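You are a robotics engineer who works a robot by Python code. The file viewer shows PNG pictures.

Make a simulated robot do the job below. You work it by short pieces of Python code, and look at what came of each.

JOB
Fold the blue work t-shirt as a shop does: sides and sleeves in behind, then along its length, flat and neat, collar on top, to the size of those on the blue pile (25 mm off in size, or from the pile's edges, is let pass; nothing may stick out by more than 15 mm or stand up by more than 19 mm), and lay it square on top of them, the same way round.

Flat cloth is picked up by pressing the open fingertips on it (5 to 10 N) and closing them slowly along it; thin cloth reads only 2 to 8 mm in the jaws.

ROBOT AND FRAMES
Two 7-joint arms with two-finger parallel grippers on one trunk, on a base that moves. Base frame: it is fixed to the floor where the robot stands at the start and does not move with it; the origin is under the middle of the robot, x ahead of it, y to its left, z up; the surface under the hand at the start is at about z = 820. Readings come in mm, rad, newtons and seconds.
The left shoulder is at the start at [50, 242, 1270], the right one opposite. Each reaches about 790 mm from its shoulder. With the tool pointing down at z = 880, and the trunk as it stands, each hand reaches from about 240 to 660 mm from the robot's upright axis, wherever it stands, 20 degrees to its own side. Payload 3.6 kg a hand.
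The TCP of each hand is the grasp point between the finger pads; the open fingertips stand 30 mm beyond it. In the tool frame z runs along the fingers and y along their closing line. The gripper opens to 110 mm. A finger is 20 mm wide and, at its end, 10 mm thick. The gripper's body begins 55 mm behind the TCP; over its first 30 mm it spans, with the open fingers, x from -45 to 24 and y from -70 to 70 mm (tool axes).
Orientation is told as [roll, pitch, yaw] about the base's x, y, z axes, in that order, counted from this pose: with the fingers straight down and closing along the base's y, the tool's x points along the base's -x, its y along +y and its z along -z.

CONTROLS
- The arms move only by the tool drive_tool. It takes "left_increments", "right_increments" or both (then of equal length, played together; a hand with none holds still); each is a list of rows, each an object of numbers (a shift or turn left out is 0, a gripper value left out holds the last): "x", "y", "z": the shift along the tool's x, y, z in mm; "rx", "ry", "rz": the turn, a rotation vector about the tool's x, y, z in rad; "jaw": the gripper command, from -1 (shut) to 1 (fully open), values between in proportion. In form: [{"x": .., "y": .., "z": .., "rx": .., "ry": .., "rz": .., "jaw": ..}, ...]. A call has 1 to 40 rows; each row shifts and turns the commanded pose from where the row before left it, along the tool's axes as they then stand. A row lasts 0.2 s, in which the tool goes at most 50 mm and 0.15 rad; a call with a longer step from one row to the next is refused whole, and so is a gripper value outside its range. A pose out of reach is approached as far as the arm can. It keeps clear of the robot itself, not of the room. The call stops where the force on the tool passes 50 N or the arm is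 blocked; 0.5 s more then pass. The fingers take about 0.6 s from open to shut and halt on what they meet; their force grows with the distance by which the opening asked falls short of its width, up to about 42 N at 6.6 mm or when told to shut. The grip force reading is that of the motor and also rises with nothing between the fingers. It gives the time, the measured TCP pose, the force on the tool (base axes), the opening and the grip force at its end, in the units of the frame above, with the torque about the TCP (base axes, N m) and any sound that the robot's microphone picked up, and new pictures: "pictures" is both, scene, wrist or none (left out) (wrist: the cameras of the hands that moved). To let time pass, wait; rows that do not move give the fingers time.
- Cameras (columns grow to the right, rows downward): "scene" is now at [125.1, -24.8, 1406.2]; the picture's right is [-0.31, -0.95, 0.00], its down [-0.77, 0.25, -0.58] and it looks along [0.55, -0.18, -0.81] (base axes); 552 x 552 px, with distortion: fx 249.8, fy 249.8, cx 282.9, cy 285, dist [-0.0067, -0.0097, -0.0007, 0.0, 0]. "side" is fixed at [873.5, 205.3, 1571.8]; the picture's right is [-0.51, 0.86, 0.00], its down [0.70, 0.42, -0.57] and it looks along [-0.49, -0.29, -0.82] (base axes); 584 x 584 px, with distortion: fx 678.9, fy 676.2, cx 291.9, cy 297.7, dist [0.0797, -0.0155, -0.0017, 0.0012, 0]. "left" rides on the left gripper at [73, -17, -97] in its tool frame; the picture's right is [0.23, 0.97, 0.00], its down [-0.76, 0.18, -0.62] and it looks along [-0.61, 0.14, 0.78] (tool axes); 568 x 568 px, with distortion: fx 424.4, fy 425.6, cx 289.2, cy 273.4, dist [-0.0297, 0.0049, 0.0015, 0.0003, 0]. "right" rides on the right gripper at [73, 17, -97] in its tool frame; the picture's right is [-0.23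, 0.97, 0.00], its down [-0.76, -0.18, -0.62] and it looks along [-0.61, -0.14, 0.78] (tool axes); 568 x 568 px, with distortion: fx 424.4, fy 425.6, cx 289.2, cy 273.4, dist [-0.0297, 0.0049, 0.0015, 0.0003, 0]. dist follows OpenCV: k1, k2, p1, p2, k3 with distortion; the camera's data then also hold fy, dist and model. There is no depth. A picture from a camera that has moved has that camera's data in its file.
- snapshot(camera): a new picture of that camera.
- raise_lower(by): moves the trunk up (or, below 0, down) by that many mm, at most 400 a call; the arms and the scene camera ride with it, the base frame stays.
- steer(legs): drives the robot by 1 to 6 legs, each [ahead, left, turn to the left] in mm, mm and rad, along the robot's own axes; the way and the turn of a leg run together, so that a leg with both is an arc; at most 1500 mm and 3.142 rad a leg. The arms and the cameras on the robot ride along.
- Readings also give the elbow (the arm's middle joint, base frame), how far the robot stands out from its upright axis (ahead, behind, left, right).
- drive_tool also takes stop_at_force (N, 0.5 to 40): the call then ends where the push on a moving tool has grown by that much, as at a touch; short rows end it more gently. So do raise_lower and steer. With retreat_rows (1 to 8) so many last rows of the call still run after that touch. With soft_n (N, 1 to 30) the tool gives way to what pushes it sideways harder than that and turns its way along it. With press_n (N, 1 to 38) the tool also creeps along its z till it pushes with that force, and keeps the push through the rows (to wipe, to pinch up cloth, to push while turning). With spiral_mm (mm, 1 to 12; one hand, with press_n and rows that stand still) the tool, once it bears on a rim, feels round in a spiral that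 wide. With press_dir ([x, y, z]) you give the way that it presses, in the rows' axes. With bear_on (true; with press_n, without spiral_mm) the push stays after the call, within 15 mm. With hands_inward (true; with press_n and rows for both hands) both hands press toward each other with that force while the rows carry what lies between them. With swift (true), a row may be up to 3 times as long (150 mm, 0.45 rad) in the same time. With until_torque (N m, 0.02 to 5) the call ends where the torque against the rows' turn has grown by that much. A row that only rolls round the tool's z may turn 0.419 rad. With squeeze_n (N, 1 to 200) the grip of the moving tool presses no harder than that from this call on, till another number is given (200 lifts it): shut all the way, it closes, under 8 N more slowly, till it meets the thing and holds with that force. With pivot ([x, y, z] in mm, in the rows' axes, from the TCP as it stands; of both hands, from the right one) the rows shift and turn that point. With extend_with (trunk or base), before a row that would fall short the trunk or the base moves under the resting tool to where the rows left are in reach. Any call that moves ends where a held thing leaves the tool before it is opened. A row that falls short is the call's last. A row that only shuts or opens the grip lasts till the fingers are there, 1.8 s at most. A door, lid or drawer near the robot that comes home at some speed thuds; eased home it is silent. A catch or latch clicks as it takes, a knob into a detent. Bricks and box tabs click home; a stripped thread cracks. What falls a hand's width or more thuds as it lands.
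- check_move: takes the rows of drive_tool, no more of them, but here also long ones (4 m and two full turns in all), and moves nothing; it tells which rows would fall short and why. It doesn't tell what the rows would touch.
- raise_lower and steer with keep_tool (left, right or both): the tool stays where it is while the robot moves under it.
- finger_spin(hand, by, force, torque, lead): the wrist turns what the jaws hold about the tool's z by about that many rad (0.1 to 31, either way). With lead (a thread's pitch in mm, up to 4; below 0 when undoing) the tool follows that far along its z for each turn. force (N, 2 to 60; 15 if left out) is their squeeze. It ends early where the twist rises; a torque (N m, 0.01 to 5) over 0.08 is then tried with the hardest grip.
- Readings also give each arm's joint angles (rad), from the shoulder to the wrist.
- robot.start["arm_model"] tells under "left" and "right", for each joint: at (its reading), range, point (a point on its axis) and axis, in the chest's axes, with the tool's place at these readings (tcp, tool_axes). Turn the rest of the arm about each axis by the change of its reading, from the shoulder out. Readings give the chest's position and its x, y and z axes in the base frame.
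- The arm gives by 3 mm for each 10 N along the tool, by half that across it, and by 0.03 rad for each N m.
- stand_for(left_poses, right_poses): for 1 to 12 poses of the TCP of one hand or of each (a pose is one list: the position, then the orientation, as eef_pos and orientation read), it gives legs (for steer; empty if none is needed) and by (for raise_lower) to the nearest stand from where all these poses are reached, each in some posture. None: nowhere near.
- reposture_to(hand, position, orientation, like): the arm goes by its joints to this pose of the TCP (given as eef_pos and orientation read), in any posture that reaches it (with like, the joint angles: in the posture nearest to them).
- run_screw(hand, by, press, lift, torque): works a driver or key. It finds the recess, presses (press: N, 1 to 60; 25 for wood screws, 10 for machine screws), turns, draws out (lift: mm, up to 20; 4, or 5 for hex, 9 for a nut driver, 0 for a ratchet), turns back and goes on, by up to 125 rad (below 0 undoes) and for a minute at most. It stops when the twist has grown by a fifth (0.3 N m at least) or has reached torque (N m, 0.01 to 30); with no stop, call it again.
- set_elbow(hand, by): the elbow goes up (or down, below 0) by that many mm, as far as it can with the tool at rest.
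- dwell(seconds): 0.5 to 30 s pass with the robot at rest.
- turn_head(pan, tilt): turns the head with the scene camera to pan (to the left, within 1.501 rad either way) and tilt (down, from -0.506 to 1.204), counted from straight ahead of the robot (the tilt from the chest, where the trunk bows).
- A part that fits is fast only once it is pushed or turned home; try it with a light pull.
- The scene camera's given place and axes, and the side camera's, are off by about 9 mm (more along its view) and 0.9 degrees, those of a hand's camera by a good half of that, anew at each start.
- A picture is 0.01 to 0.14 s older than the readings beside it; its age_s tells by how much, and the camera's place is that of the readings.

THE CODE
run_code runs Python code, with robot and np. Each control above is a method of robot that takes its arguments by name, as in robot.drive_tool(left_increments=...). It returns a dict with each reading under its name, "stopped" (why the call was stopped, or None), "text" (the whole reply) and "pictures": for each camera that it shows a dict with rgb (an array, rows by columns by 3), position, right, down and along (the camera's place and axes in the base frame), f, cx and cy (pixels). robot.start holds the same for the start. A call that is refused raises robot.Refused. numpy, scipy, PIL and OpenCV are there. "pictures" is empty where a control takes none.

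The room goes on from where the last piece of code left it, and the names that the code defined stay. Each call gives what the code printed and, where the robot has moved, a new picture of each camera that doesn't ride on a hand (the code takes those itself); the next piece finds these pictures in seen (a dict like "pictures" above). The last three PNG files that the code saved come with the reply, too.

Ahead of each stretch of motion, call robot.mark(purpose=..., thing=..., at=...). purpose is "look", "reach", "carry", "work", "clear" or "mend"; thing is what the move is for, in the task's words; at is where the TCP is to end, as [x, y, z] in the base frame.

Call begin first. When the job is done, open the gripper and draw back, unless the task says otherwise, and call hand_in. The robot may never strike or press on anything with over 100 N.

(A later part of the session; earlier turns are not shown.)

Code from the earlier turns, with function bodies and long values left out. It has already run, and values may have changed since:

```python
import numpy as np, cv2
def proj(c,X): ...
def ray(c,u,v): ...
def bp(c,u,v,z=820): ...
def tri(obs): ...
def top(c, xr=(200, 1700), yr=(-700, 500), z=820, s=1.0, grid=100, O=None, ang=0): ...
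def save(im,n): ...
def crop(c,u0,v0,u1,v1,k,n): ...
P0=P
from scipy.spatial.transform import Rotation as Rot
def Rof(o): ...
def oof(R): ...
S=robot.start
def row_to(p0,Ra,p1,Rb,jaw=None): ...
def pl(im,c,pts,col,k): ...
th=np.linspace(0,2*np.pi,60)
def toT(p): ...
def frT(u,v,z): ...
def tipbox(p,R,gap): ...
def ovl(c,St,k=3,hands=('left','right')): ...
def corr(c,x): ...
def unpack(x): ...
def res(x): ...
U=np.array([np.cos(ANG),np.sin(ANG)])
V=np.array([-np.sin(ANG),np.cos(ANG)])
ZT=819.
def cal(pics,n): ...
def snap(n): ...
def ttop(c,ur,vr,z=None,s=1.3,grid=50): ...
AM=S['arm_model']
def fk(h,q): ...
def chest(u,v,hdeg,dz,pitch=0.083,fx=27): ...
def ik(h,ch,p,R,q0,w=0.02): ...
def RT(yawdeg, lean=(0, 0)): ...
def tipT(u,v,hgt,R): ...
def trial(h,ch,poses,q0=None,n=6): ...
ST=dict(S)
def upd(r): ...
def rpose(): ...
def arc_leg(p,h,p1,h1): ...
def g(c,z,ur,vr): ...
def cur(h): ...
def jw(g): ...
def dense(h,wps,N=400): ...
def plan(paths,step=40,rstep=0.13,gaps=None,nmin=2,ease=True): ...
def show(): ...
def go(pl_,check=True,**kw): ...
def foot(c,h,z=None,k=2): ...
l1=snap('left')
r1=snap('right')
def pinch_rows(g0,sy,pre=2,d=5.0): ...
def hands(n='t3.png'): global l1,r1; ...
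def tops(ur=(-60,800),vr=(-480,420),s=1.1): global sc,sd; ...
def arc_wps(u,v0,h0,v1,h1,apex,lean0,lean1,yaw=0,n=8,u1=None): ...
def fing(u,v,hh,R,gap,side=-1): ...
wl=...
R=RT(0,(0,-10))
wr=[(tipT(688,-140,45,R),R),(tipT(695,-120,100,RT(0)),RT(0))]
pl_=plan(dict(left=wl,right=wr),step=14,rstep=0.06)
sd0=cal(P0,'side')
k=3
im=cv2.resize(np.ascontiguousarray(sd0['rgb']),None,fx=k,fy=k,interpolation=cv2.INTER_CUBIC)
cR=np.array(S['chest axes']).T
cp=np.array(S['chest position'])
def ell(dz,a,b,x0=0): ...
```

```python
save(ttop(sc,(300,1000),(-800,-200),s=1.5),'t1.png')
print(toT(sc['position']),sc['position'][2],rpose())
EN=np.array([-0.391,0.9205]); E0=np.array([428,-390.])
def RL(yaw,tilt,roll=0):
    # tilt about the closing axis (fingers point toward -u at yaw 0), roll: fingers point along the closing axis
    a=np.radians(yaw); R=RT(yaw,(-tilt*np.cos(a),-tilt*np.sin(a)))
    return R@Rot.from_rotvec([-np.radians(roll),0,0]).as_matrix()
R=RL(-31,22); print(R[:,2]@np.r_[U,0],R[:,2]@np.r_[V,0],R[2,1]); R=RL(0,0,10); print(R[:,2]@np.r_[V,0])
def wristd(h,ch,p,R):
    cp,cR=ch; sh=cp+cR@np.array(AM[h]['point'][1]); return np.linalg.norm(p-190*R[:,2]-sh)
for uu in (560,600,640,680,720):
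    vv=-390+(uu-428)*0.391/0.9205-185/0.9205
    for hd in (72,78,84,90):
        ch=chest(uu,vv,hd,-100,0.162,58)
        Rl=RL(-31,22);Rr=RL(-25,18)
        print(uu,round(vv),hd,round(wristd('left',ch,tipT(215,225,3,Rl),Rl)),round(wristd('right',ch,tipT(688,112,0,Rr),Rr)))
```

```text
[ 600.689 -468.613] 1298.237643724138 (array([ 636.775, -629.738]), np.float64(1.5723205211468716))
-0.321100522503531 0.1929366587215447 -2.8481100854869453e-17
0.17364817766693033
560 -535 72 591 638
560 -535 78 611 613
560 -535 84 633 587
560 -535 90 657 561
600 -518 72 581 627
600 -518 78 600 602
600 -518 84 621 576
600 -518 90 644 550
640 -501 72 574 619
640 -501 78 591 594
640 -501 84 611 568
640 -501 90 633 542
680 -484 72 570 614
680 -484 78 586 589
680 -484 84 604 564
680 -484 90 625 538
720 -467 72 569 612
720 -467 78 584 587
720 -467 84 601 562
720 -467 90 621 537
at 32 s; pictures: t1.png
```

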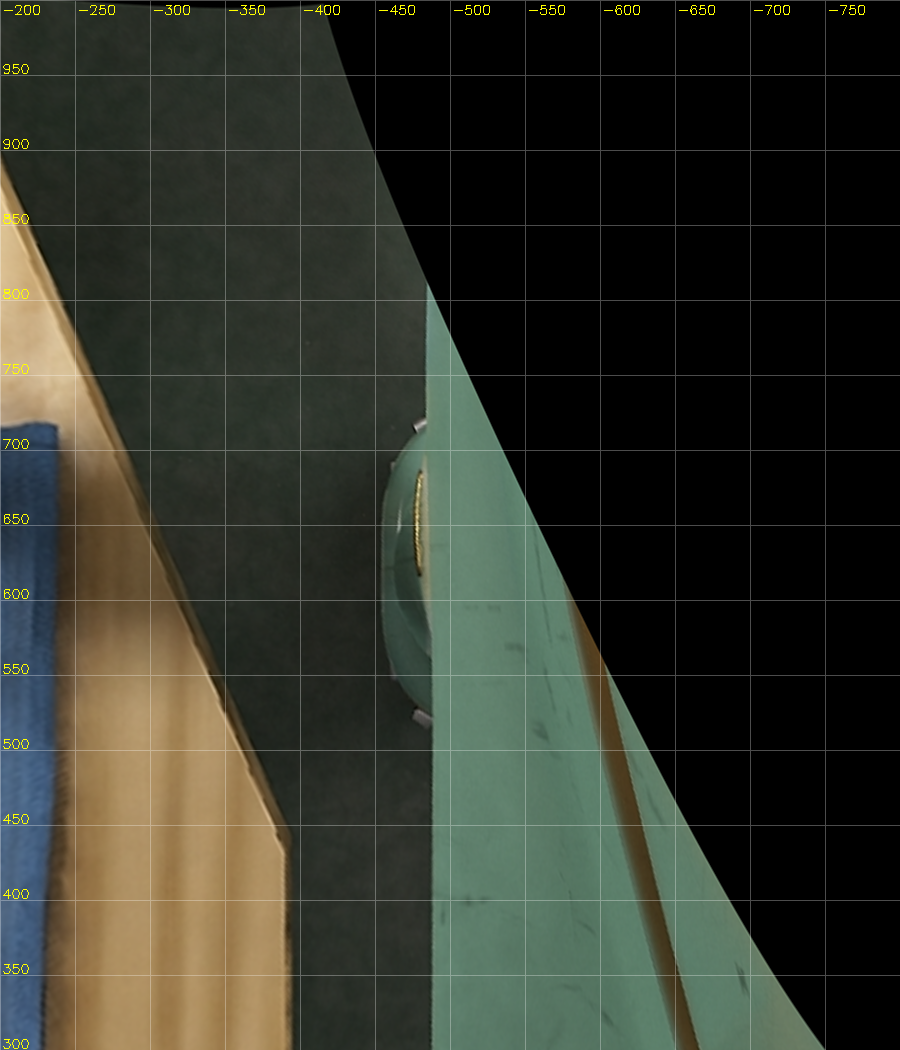

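```python
Rl=RL(-31,26);Rr=RL(-31,26)
robot.mark(purpose='reach',thing='blue work t-shirt, wall-side sleeve and hem corner',at=tipT(195,236,8,Rl).tolist())
p,h=rpose()
r=upd(robot.steer(legs=[arc_leg(p,h,(680,-478),np.radians(77))])); print(r['stopped'],rpose(),(rpose()[0]-E0)@EN); show()
tops(ur=(-60,1150),s=0.9)
pl_=plan(dict(left=[(tipT(197,236,30,Rl),Rl)],right=[(tipT(760,70,85,RL(-15,13)),RL(-15,13)),(tipT(680,121,30,Rr),Rr)]),gaps=dict(left=44,right=44),step=35,rstep=0.1)
print(robot.check_move(**pl_)['text'])
ch=(np.array(ST['chest position']),np.array(ST['chest axes']).T)
print(wristd('left',ch,tipT(197,236,8,Rl),Rl),wristd('right',ch,tipT(680,121,5,Rr),Rr))
```

```text
None (array([ 684.68 , -481.798]), np.float64(1.3453205211468715)) -184.86204018942937
left tip [371.5 254.7] h 60.8 F [0.3, 0.1, 0.1] gap 38.4 grip 0.0 q [ 1.34  0.87 -1.1   1.01  1.67 -1.5  -1.04] elb [295. -96.] 1095.9
right tip [851.5   4.2] h 100.5 F [0.0, -0.1, 0.1] gap 37.9 grip 0.1 q [ 1.74  0.33 -1.67  1.54 -2.11  1.78 -0.91] elb [1074. -178.] 1168.0
stopped None t 35.1
every row is in reach
584.5205037437765 575.4808020740162
at 35 s; pictures: scene, side, t1.png
```

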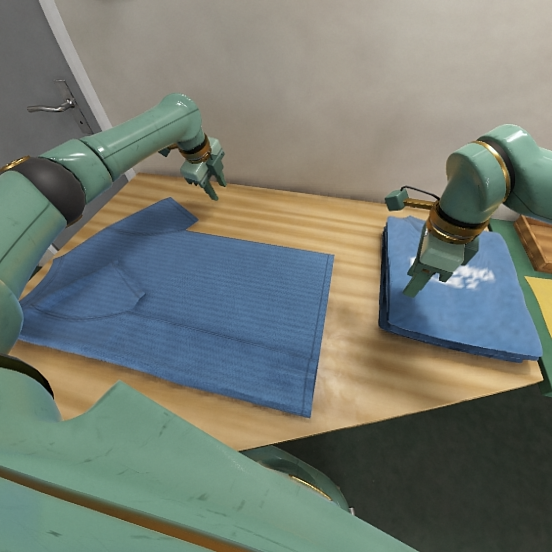

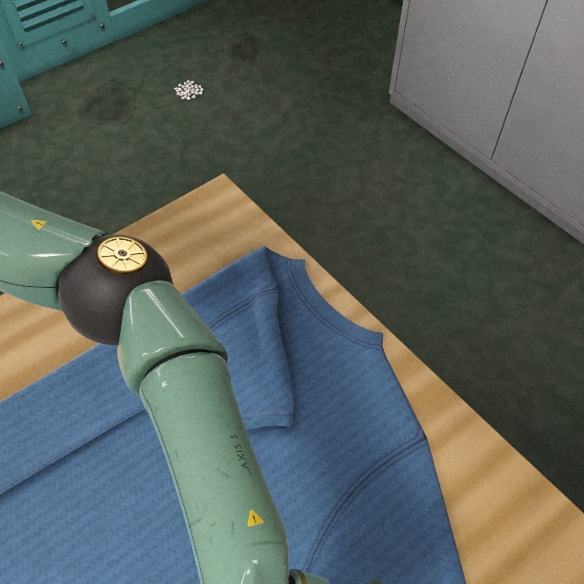

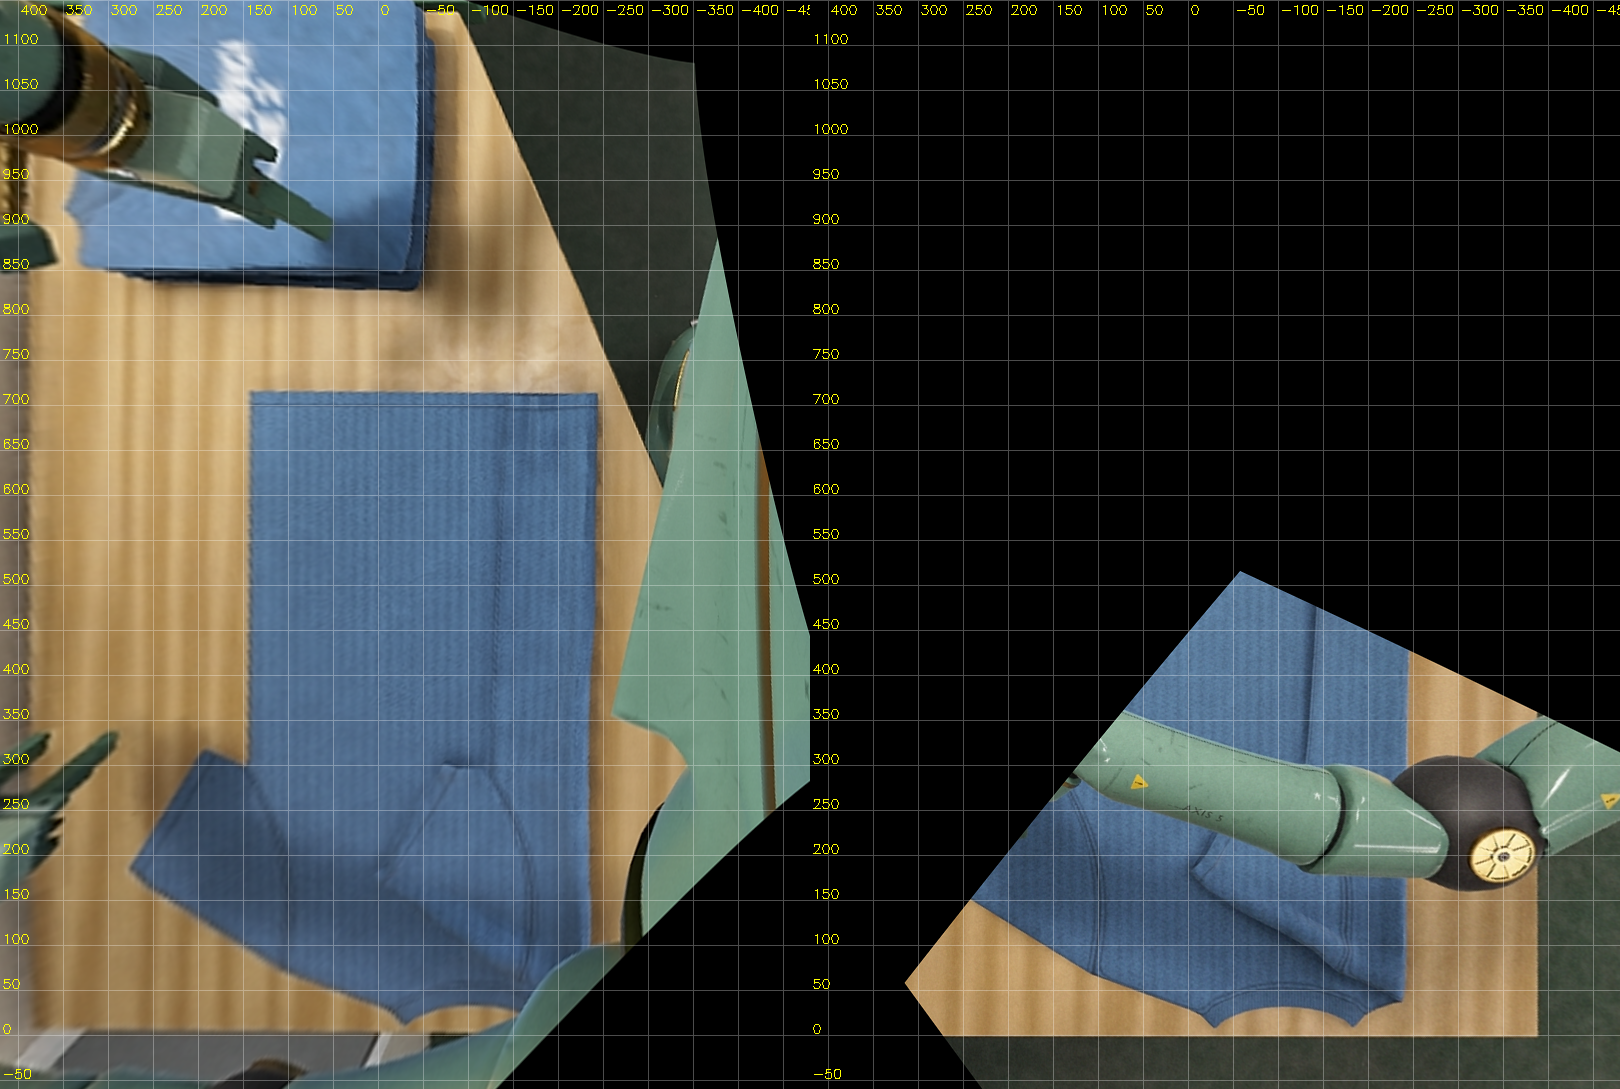

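```python
r=go(pl_)
hands()
save(np.hstack([foot(l1,'left',ZT+6)[:800,100:1000],foot(r1,'right',ZT+4)[:800,100:1000]]),'t3.png')
```

```text
left tip [196.8 235.3] h 30.5 F [0.5, -0.3, -0.1] gap 44.4 grip 0.0 q [ 1.33  0.89 -1.19  0.76  1.36 -1.48 -1.52] elb [ 290. -100.] 1093.2
right tip [680.  121.3] h 30.7 F [-0.5, -0.8, -0.2] gap 43.9 grip 0.0 q [ 1.43 -0.12 -1.44  0.86 -2.11  1.25 -0.67] elb [ 938. -158.] 1079.0
stopped None t 37.4
["left joints allow a turn about the tool's z of: [1.396, -4.538]", "right joints allow a turn about the tool's z of: [3.84, -2.269]"]
at 37 s; pictures: scene, side, t3.png
```

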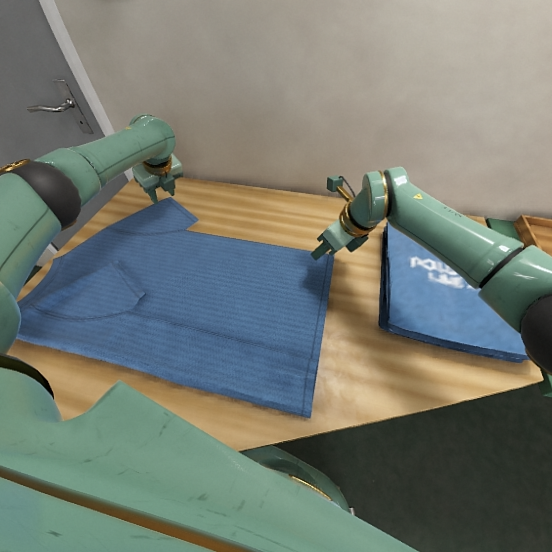

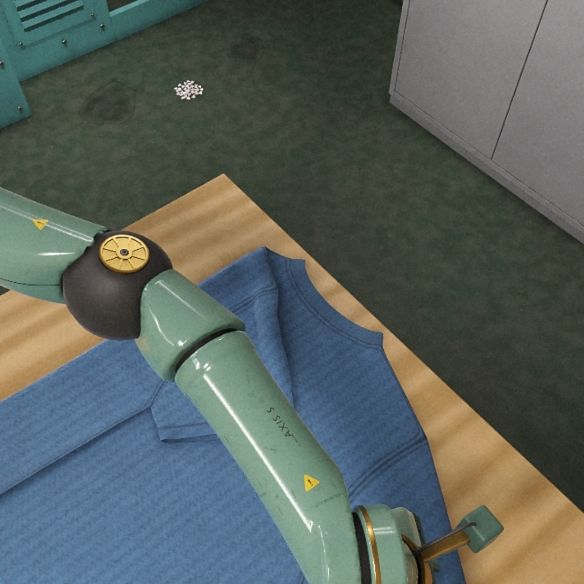

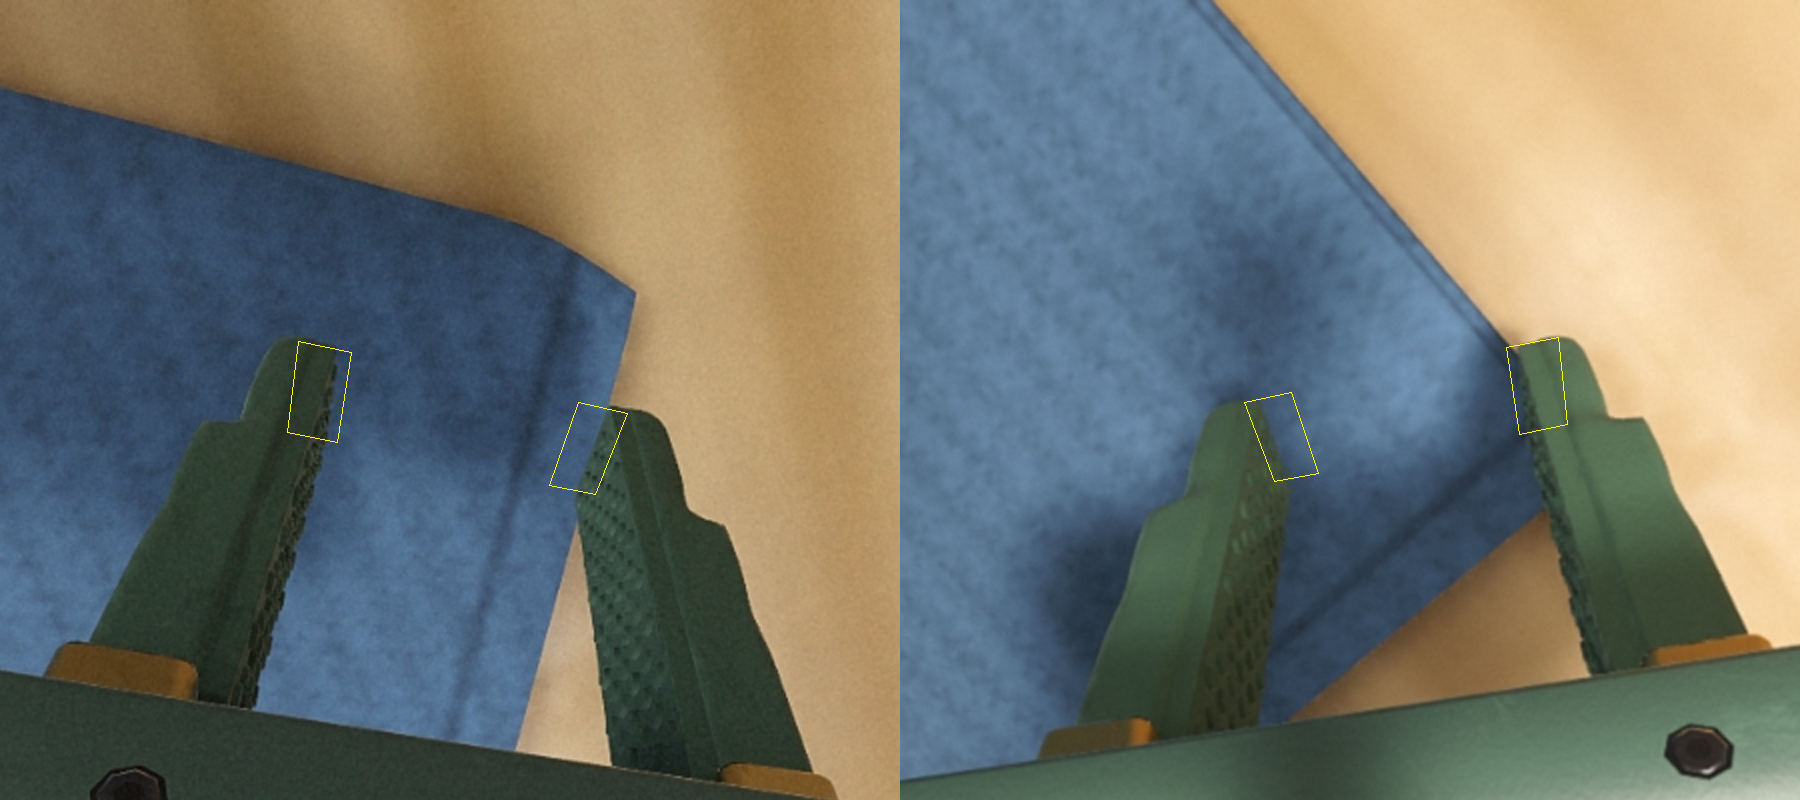

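```python
pl_=plan(dict(left=[(tipT(196,234.5,10,Rl),Rl)],right=[(tipT(680,120,7,Rr),Rr)]),step=10,ease=False)
r=go(pl_)
robot.mark(purpose='work',thing='blue work t-shirt, pinch wall side',at=tipT(186,218,8,Rl).tolist())
pd=(Rl.T@np.array([0,0,-1.])).tolist()
rows=pinch_rows(44,-1,pre=5)
r=go(dict(left_increments=rows,right_increments=rows),check=False,press_n=7,press_dir=pd)
hands()
```

```text
left tip [196.4 235.2] h 9.5 F [0.9, -0.5, 0.3] gap 44.4 grip 0.0 q [ 1.3   0.86 -1.19  0.71  1.33 -1.41 -1.56] elb [296. -99.] 1084.2
right tip [679.8 119.7] h 7.2 F [-0.7, -0.9, -0.3] gap 43.9 grip 0.0 q [ 1.39 -0.13 -1.45  0.82 -2.12  1.21 -0.68] elb [ 931. -161.] 1067.8
stopped None t 38.4
["left joints allow a turn about the tool's z of: [1.396, -4.538]", "right joints allow a turn about the tool's z of: [3.84, -2.269]"]
left tip [186.9 217.9] h 5.9 F [2.1, -0.4, 7.3] gap 3.4 grip 42.4 q [ 1.25  0.95 -1.18  0.84  1.34 -1.41 -1.5 ] elb [ 273. -116.] 1083.0
right tip [670.7 103.3] h 3.3 F [0.3, 0.8, 6.6] gap 2.2 grip 27.5 q [ 1.37 -0.09 -1.47  0.94 -2.17  1.19 -0.58] elb [ 943. -164.] 1061.0
stopped None t 41.6
["left joints allow a turn about the tool's z of: [1.396, -4.538]", "right joints allow a turn about the tool's z of: [3.84, -2.443]"]
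at 42 s; pictures: scene, side, t3.png
```

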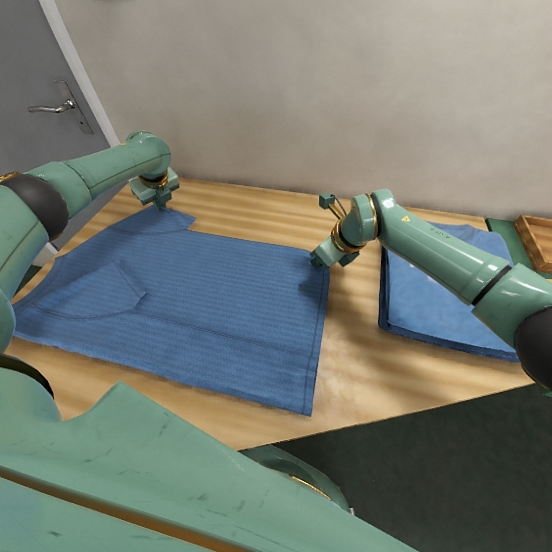

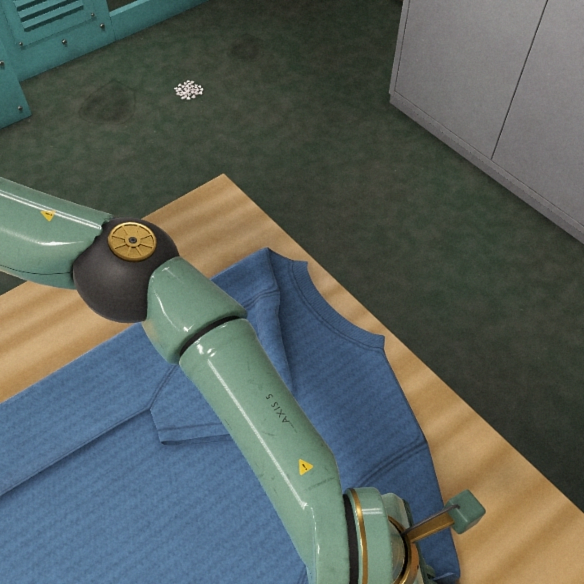

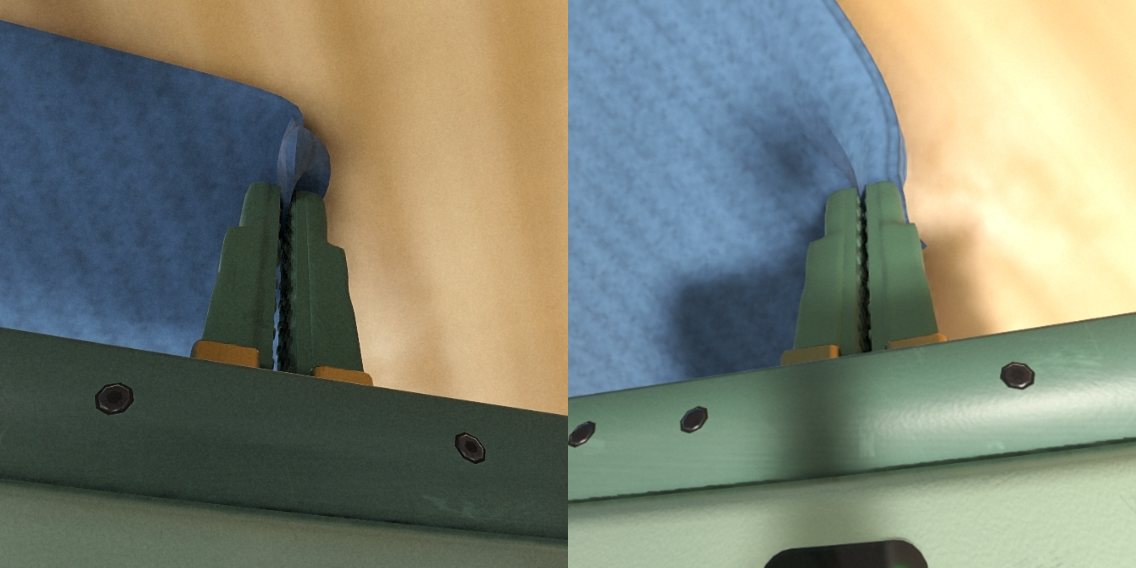

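```python
def arc2(u,v0,h0,v1,h1,apex,roll1,n=8):
    w=[]
    for k in range(1,n+1):
        s=k/n; a=np.pi*s
        v=(v0+v1)/2-(v1-v0)/2*np.cos(a); hh=h0+(h1-h0)*s+(apex-(h0+h1)/2)*np.sin(a)
        R=RL(-31*np.cos(a),26+9*np.sin(a),roll1*s); w.append((tipT(u,v,hh,R),R))
    return w
wl=arc2(187,218,6,-130,24,150,18); wr=arc2(671,103,3,-17,18,55,22)
pl_=plan(dict(left=wl,right=wr),step=28,rstep=0.11)
print(len(pl_['left_increments']))
robot.mark(purpose='work',thing='blue work t-shirt, fold wall side and sleeve in',at=wl[-1][0].tolist())
r=go(pl_)
tops(); hands()
```

```text
20
left tip [ 184.1 -130.9] h 23.1 F [0.6, -0.8, 0.5] gap 3.4 grip 42.2 q [ 1.13  1.84 -1.64  2.3   1.3  -1.65  0.33] elb [ 153. -326.] 1198.1
right tip [669.3 -17.6] h 15.7 F [-1.2, -0.9, -0.3] gap 2.2 grip 26.8 q [ 1.37  0.22 -1.58  1.57 -2.06  1.08 -1.22] elb [1037. -183.] 1054.8
stopped None t 46.0
["left joints allow a turn about the tool's z of: [3.316, -2.618]", "right joints allow a turn about the tool's z of: [4.712, -1.92]"]
at 46 s; pictures: scene, side, t1.png, t3.png
```

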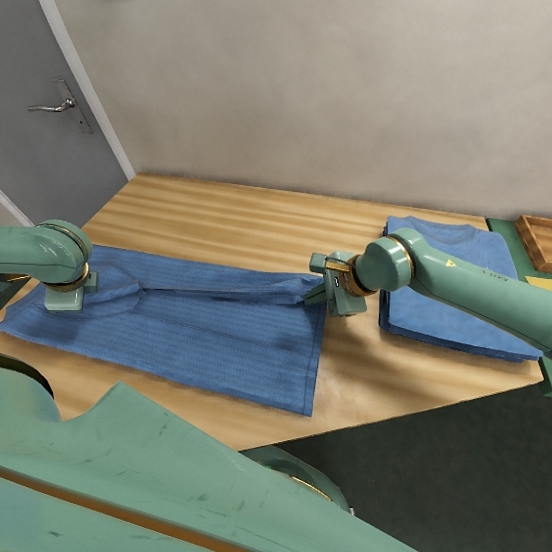

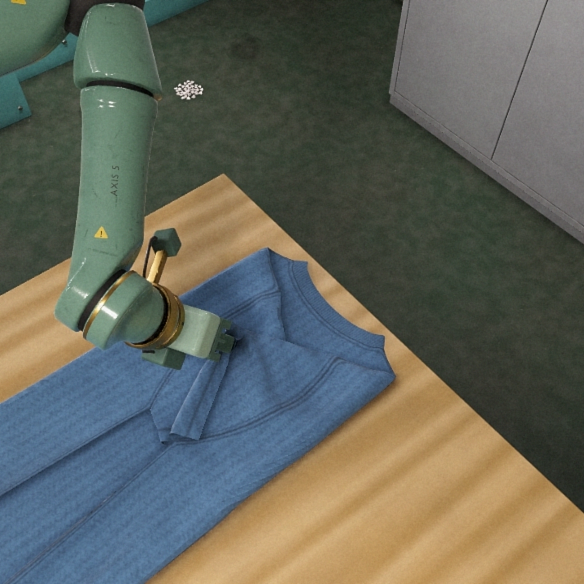

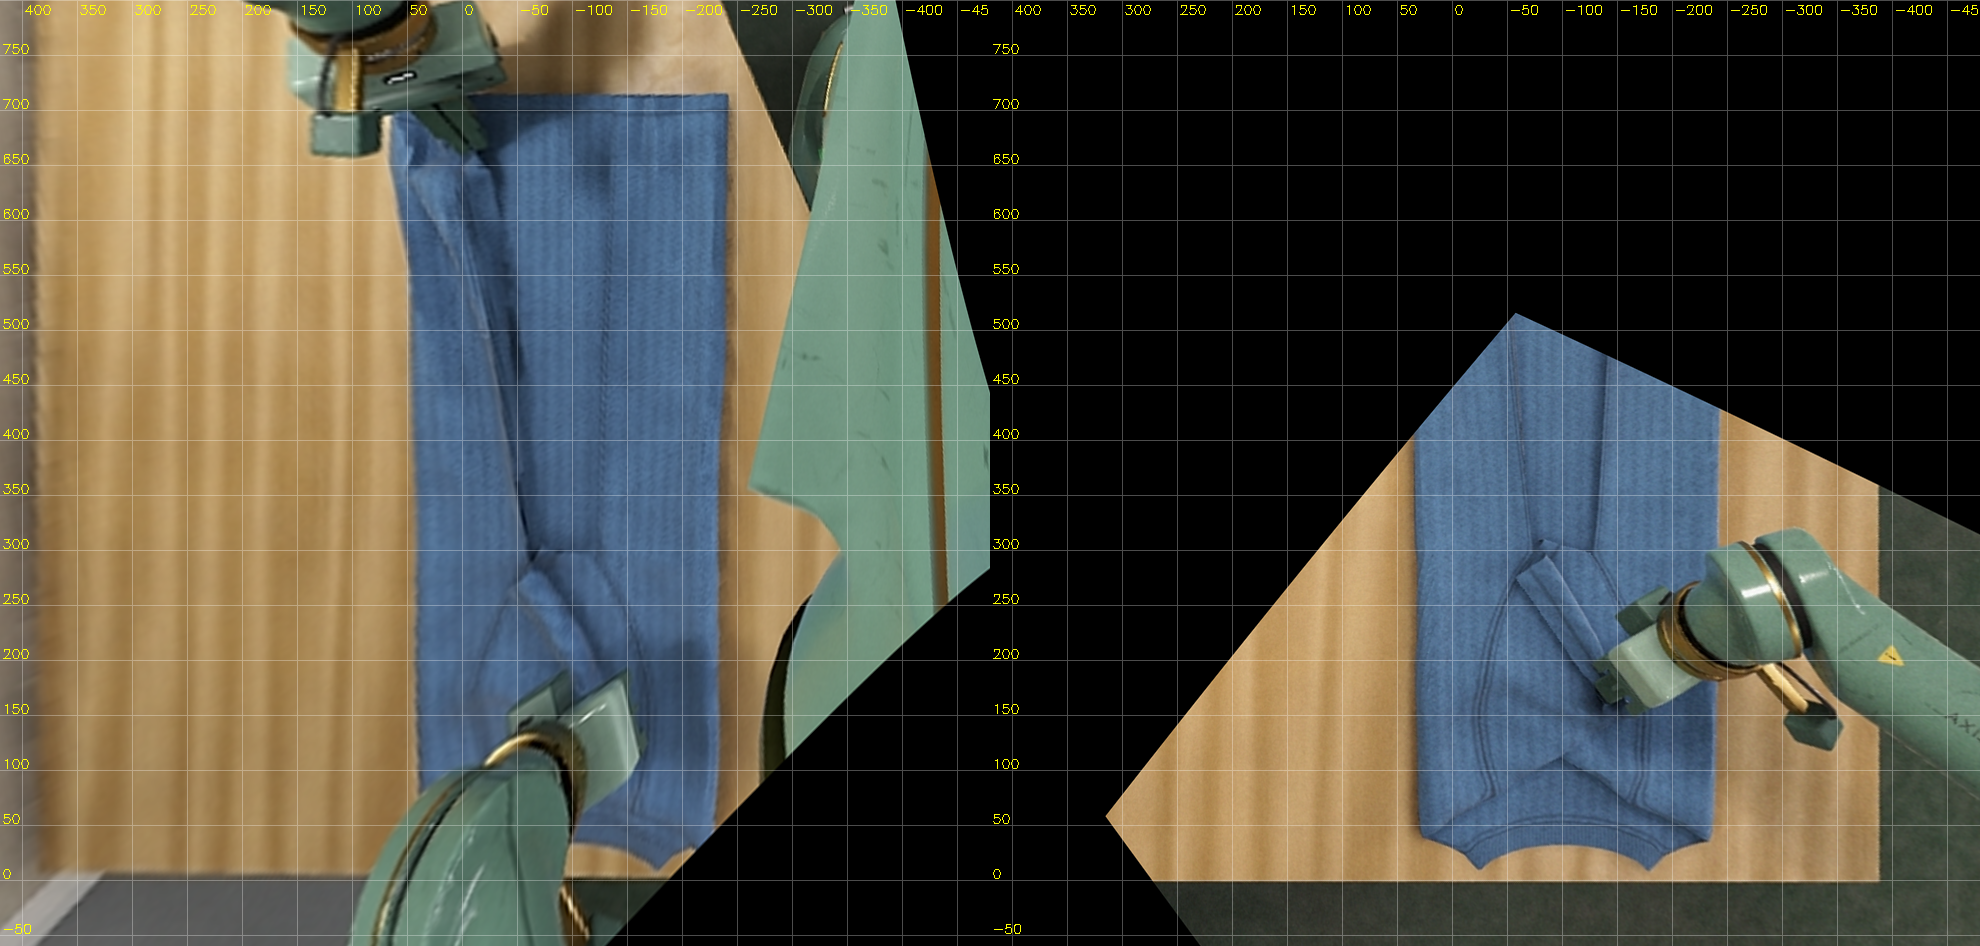

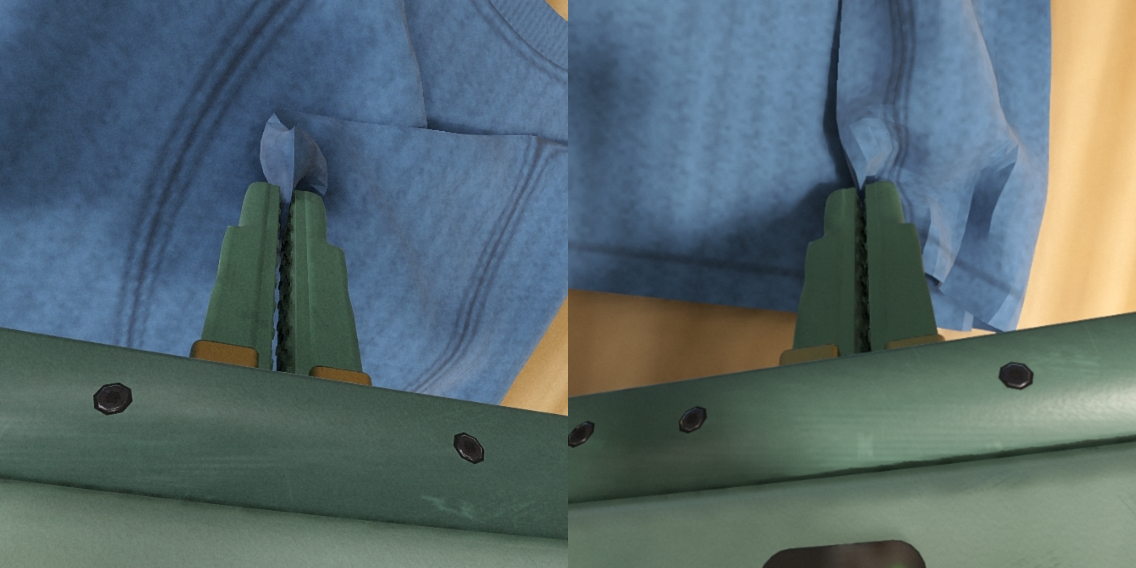

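```python
robot.mark(purpose='clear',thing='blue work t-shirt, wall side',at=frT(195,-150,ZT+60).tolist())
Rl=RL(31,24,10);Rr=RL(31,24,10)
pl_=plan(dict(left=[(tipT(196,-151,32,Rl),Rl)],right=[(tipT(682,-40,27,Rr),Rr)]),step=6,ease=False)
for k in pl_:
    n=len(pl_[k])
    for i,row in enumerate(pl_[k]): row['jaw']=jw(4+40*min(1,(i+1)/(n-1)))
r=go(pl_)
tops(); hands(); crop(sc,0,220,360,430,4,'t2.png')
```

```text
left tip [ 195.4 -150.7] h 32.0 F [0.3, -0.7, 0.0] gap 43.7 grip 0.0 q [ 1.13  1.9  -1.58  2.31  1.48 -1.64  0.26] elb [ 153. -339.] 1207.9
right tip [681.8 -40.4] h 26.6 F [-0.8, -0.3, 0.0] gap 44.2 grip 0.0 q [ 1.47  0.17 -1.63  1.53 -1.92  1.27 -1.36] elb [1026. -170.] 1083.0
stopped None t 48.1
["left joints allow a turn about the tool's z of: [3.142, -2.618]", "right joints allow a turn about the tool's z of: [4.887, -1.571]"]
at 48 s; pictures: scene, side, t1.png, t3.png, t2.png
```

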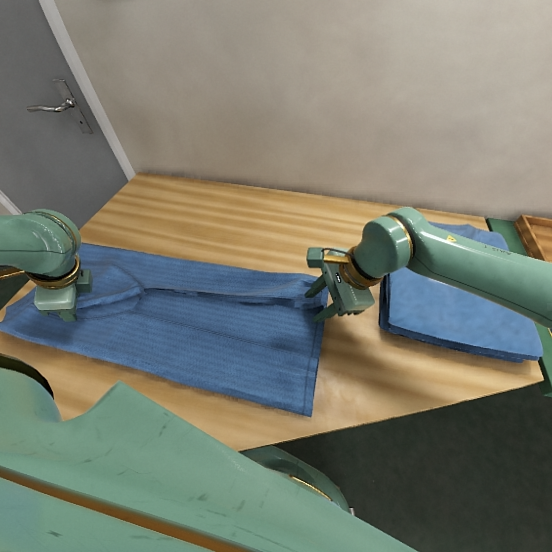

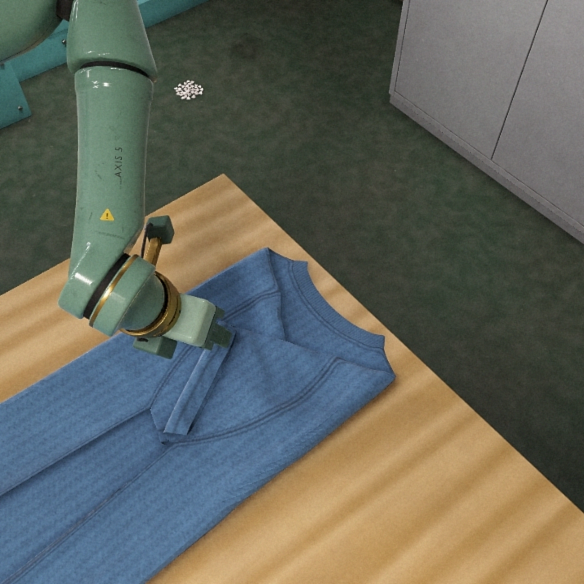

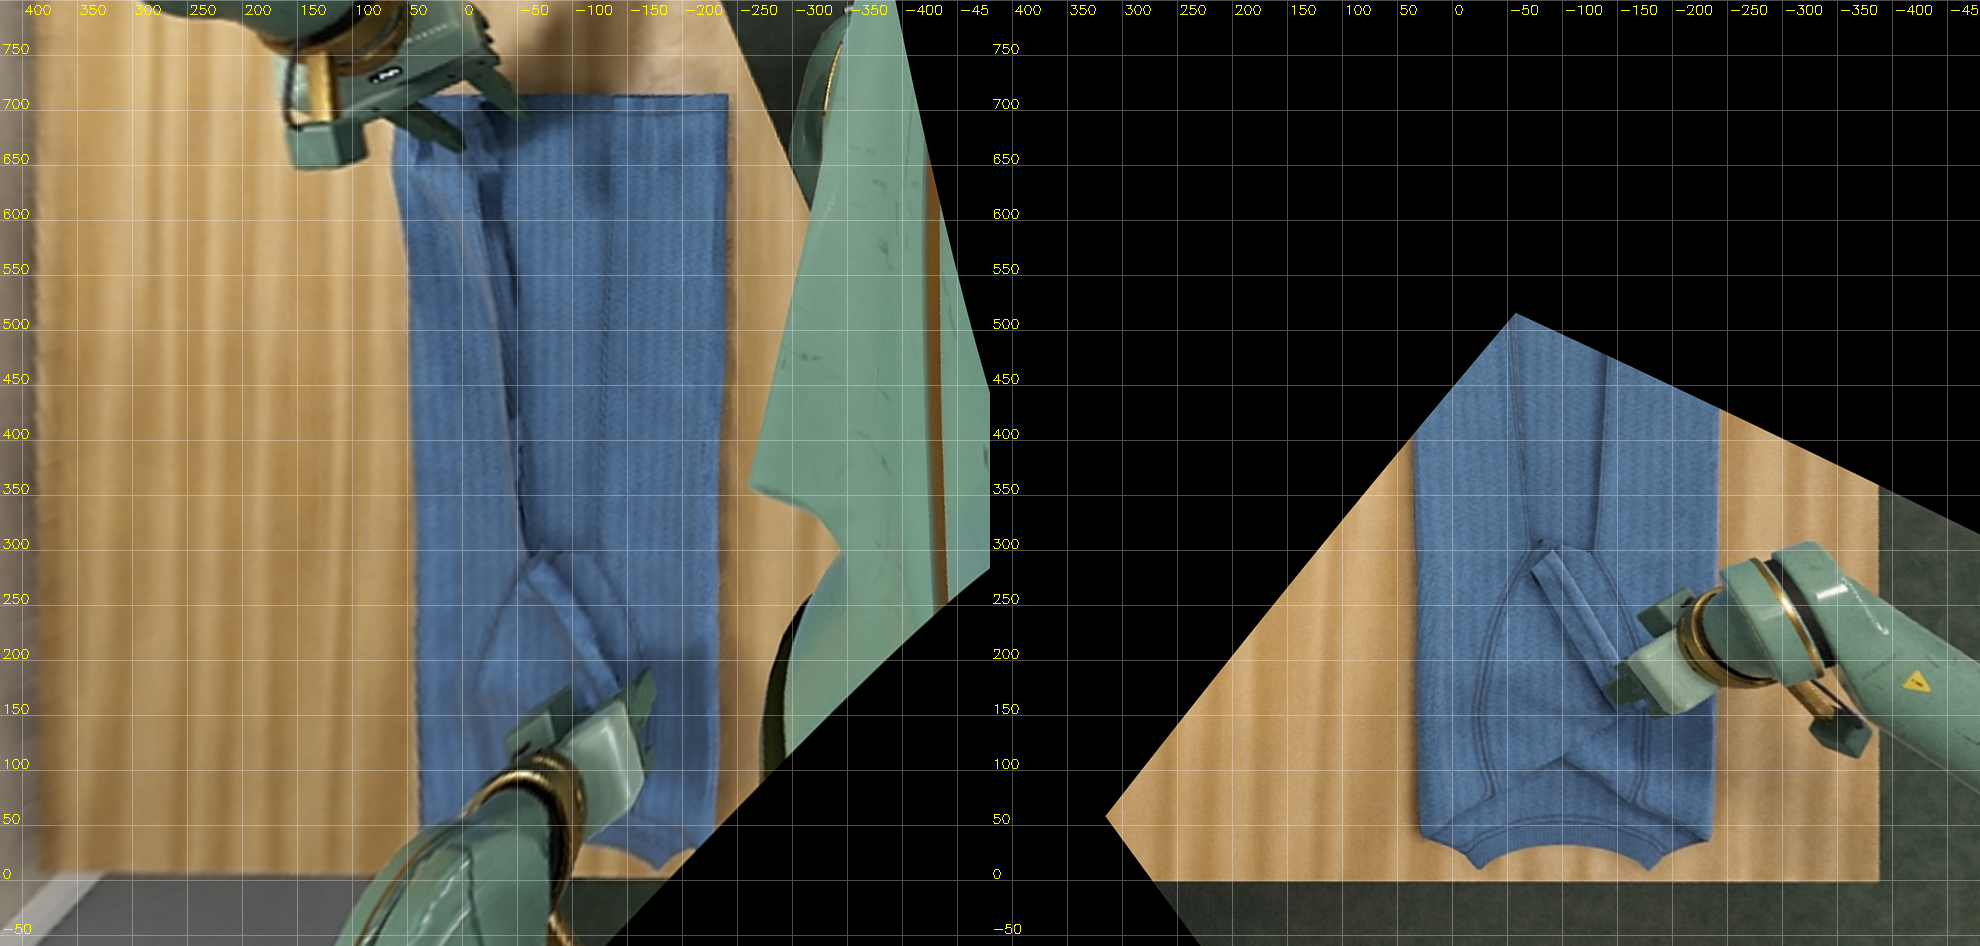

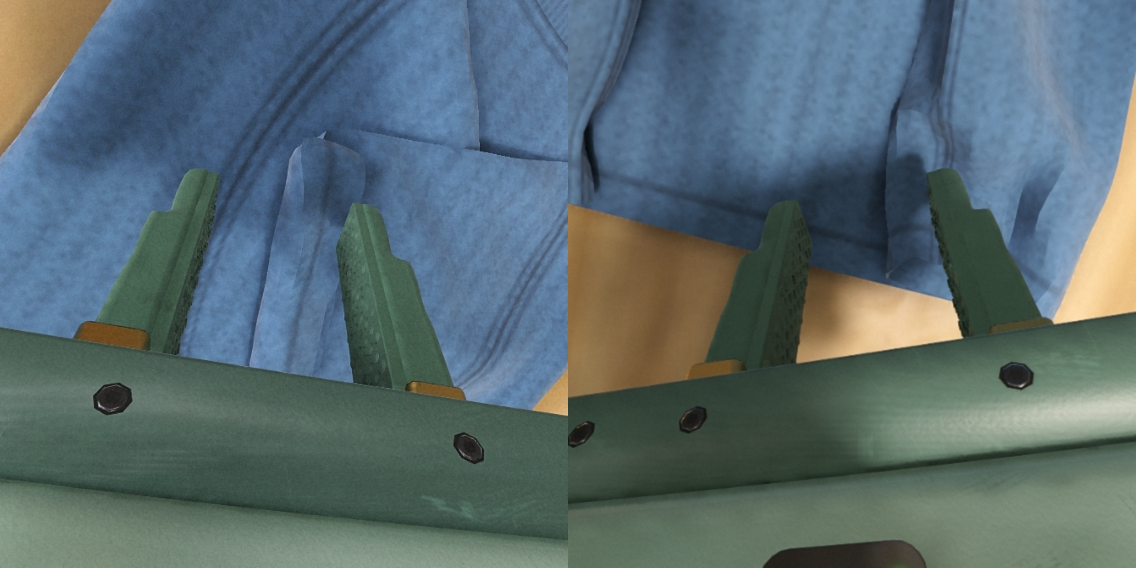

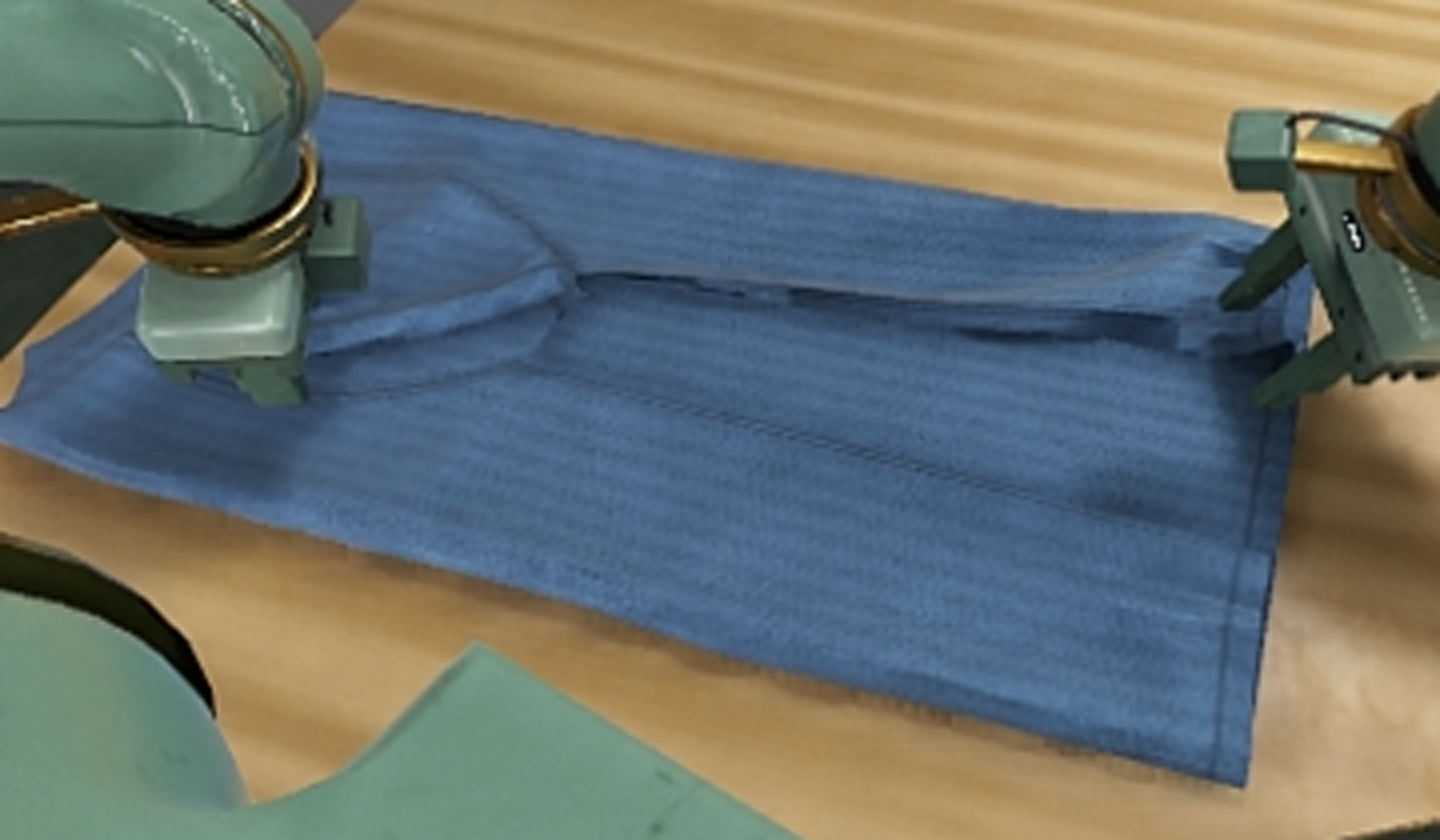

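```python
crop(r1,250,0,568,350,4,'t1.png')
save(np.hstack([ttop(r1,(560,760),(-110,100),z=ZT+12,s=4,grid=20),ttop(sc,(560,760),(-110,100),z=ZT+12,s=4,grid=20)]),'t2.png')
save(np.hstack([ttop(l1,(110,330),(-220,-20),z=ZT+15,s=4,grid=20),ttop(sd,(110,330),(-220,-20),z=ZT+15,s=4,grid=20)]),'t3.png')
```

```text
at 48 s; pictures: t1.png, t2.png, t3.png
```

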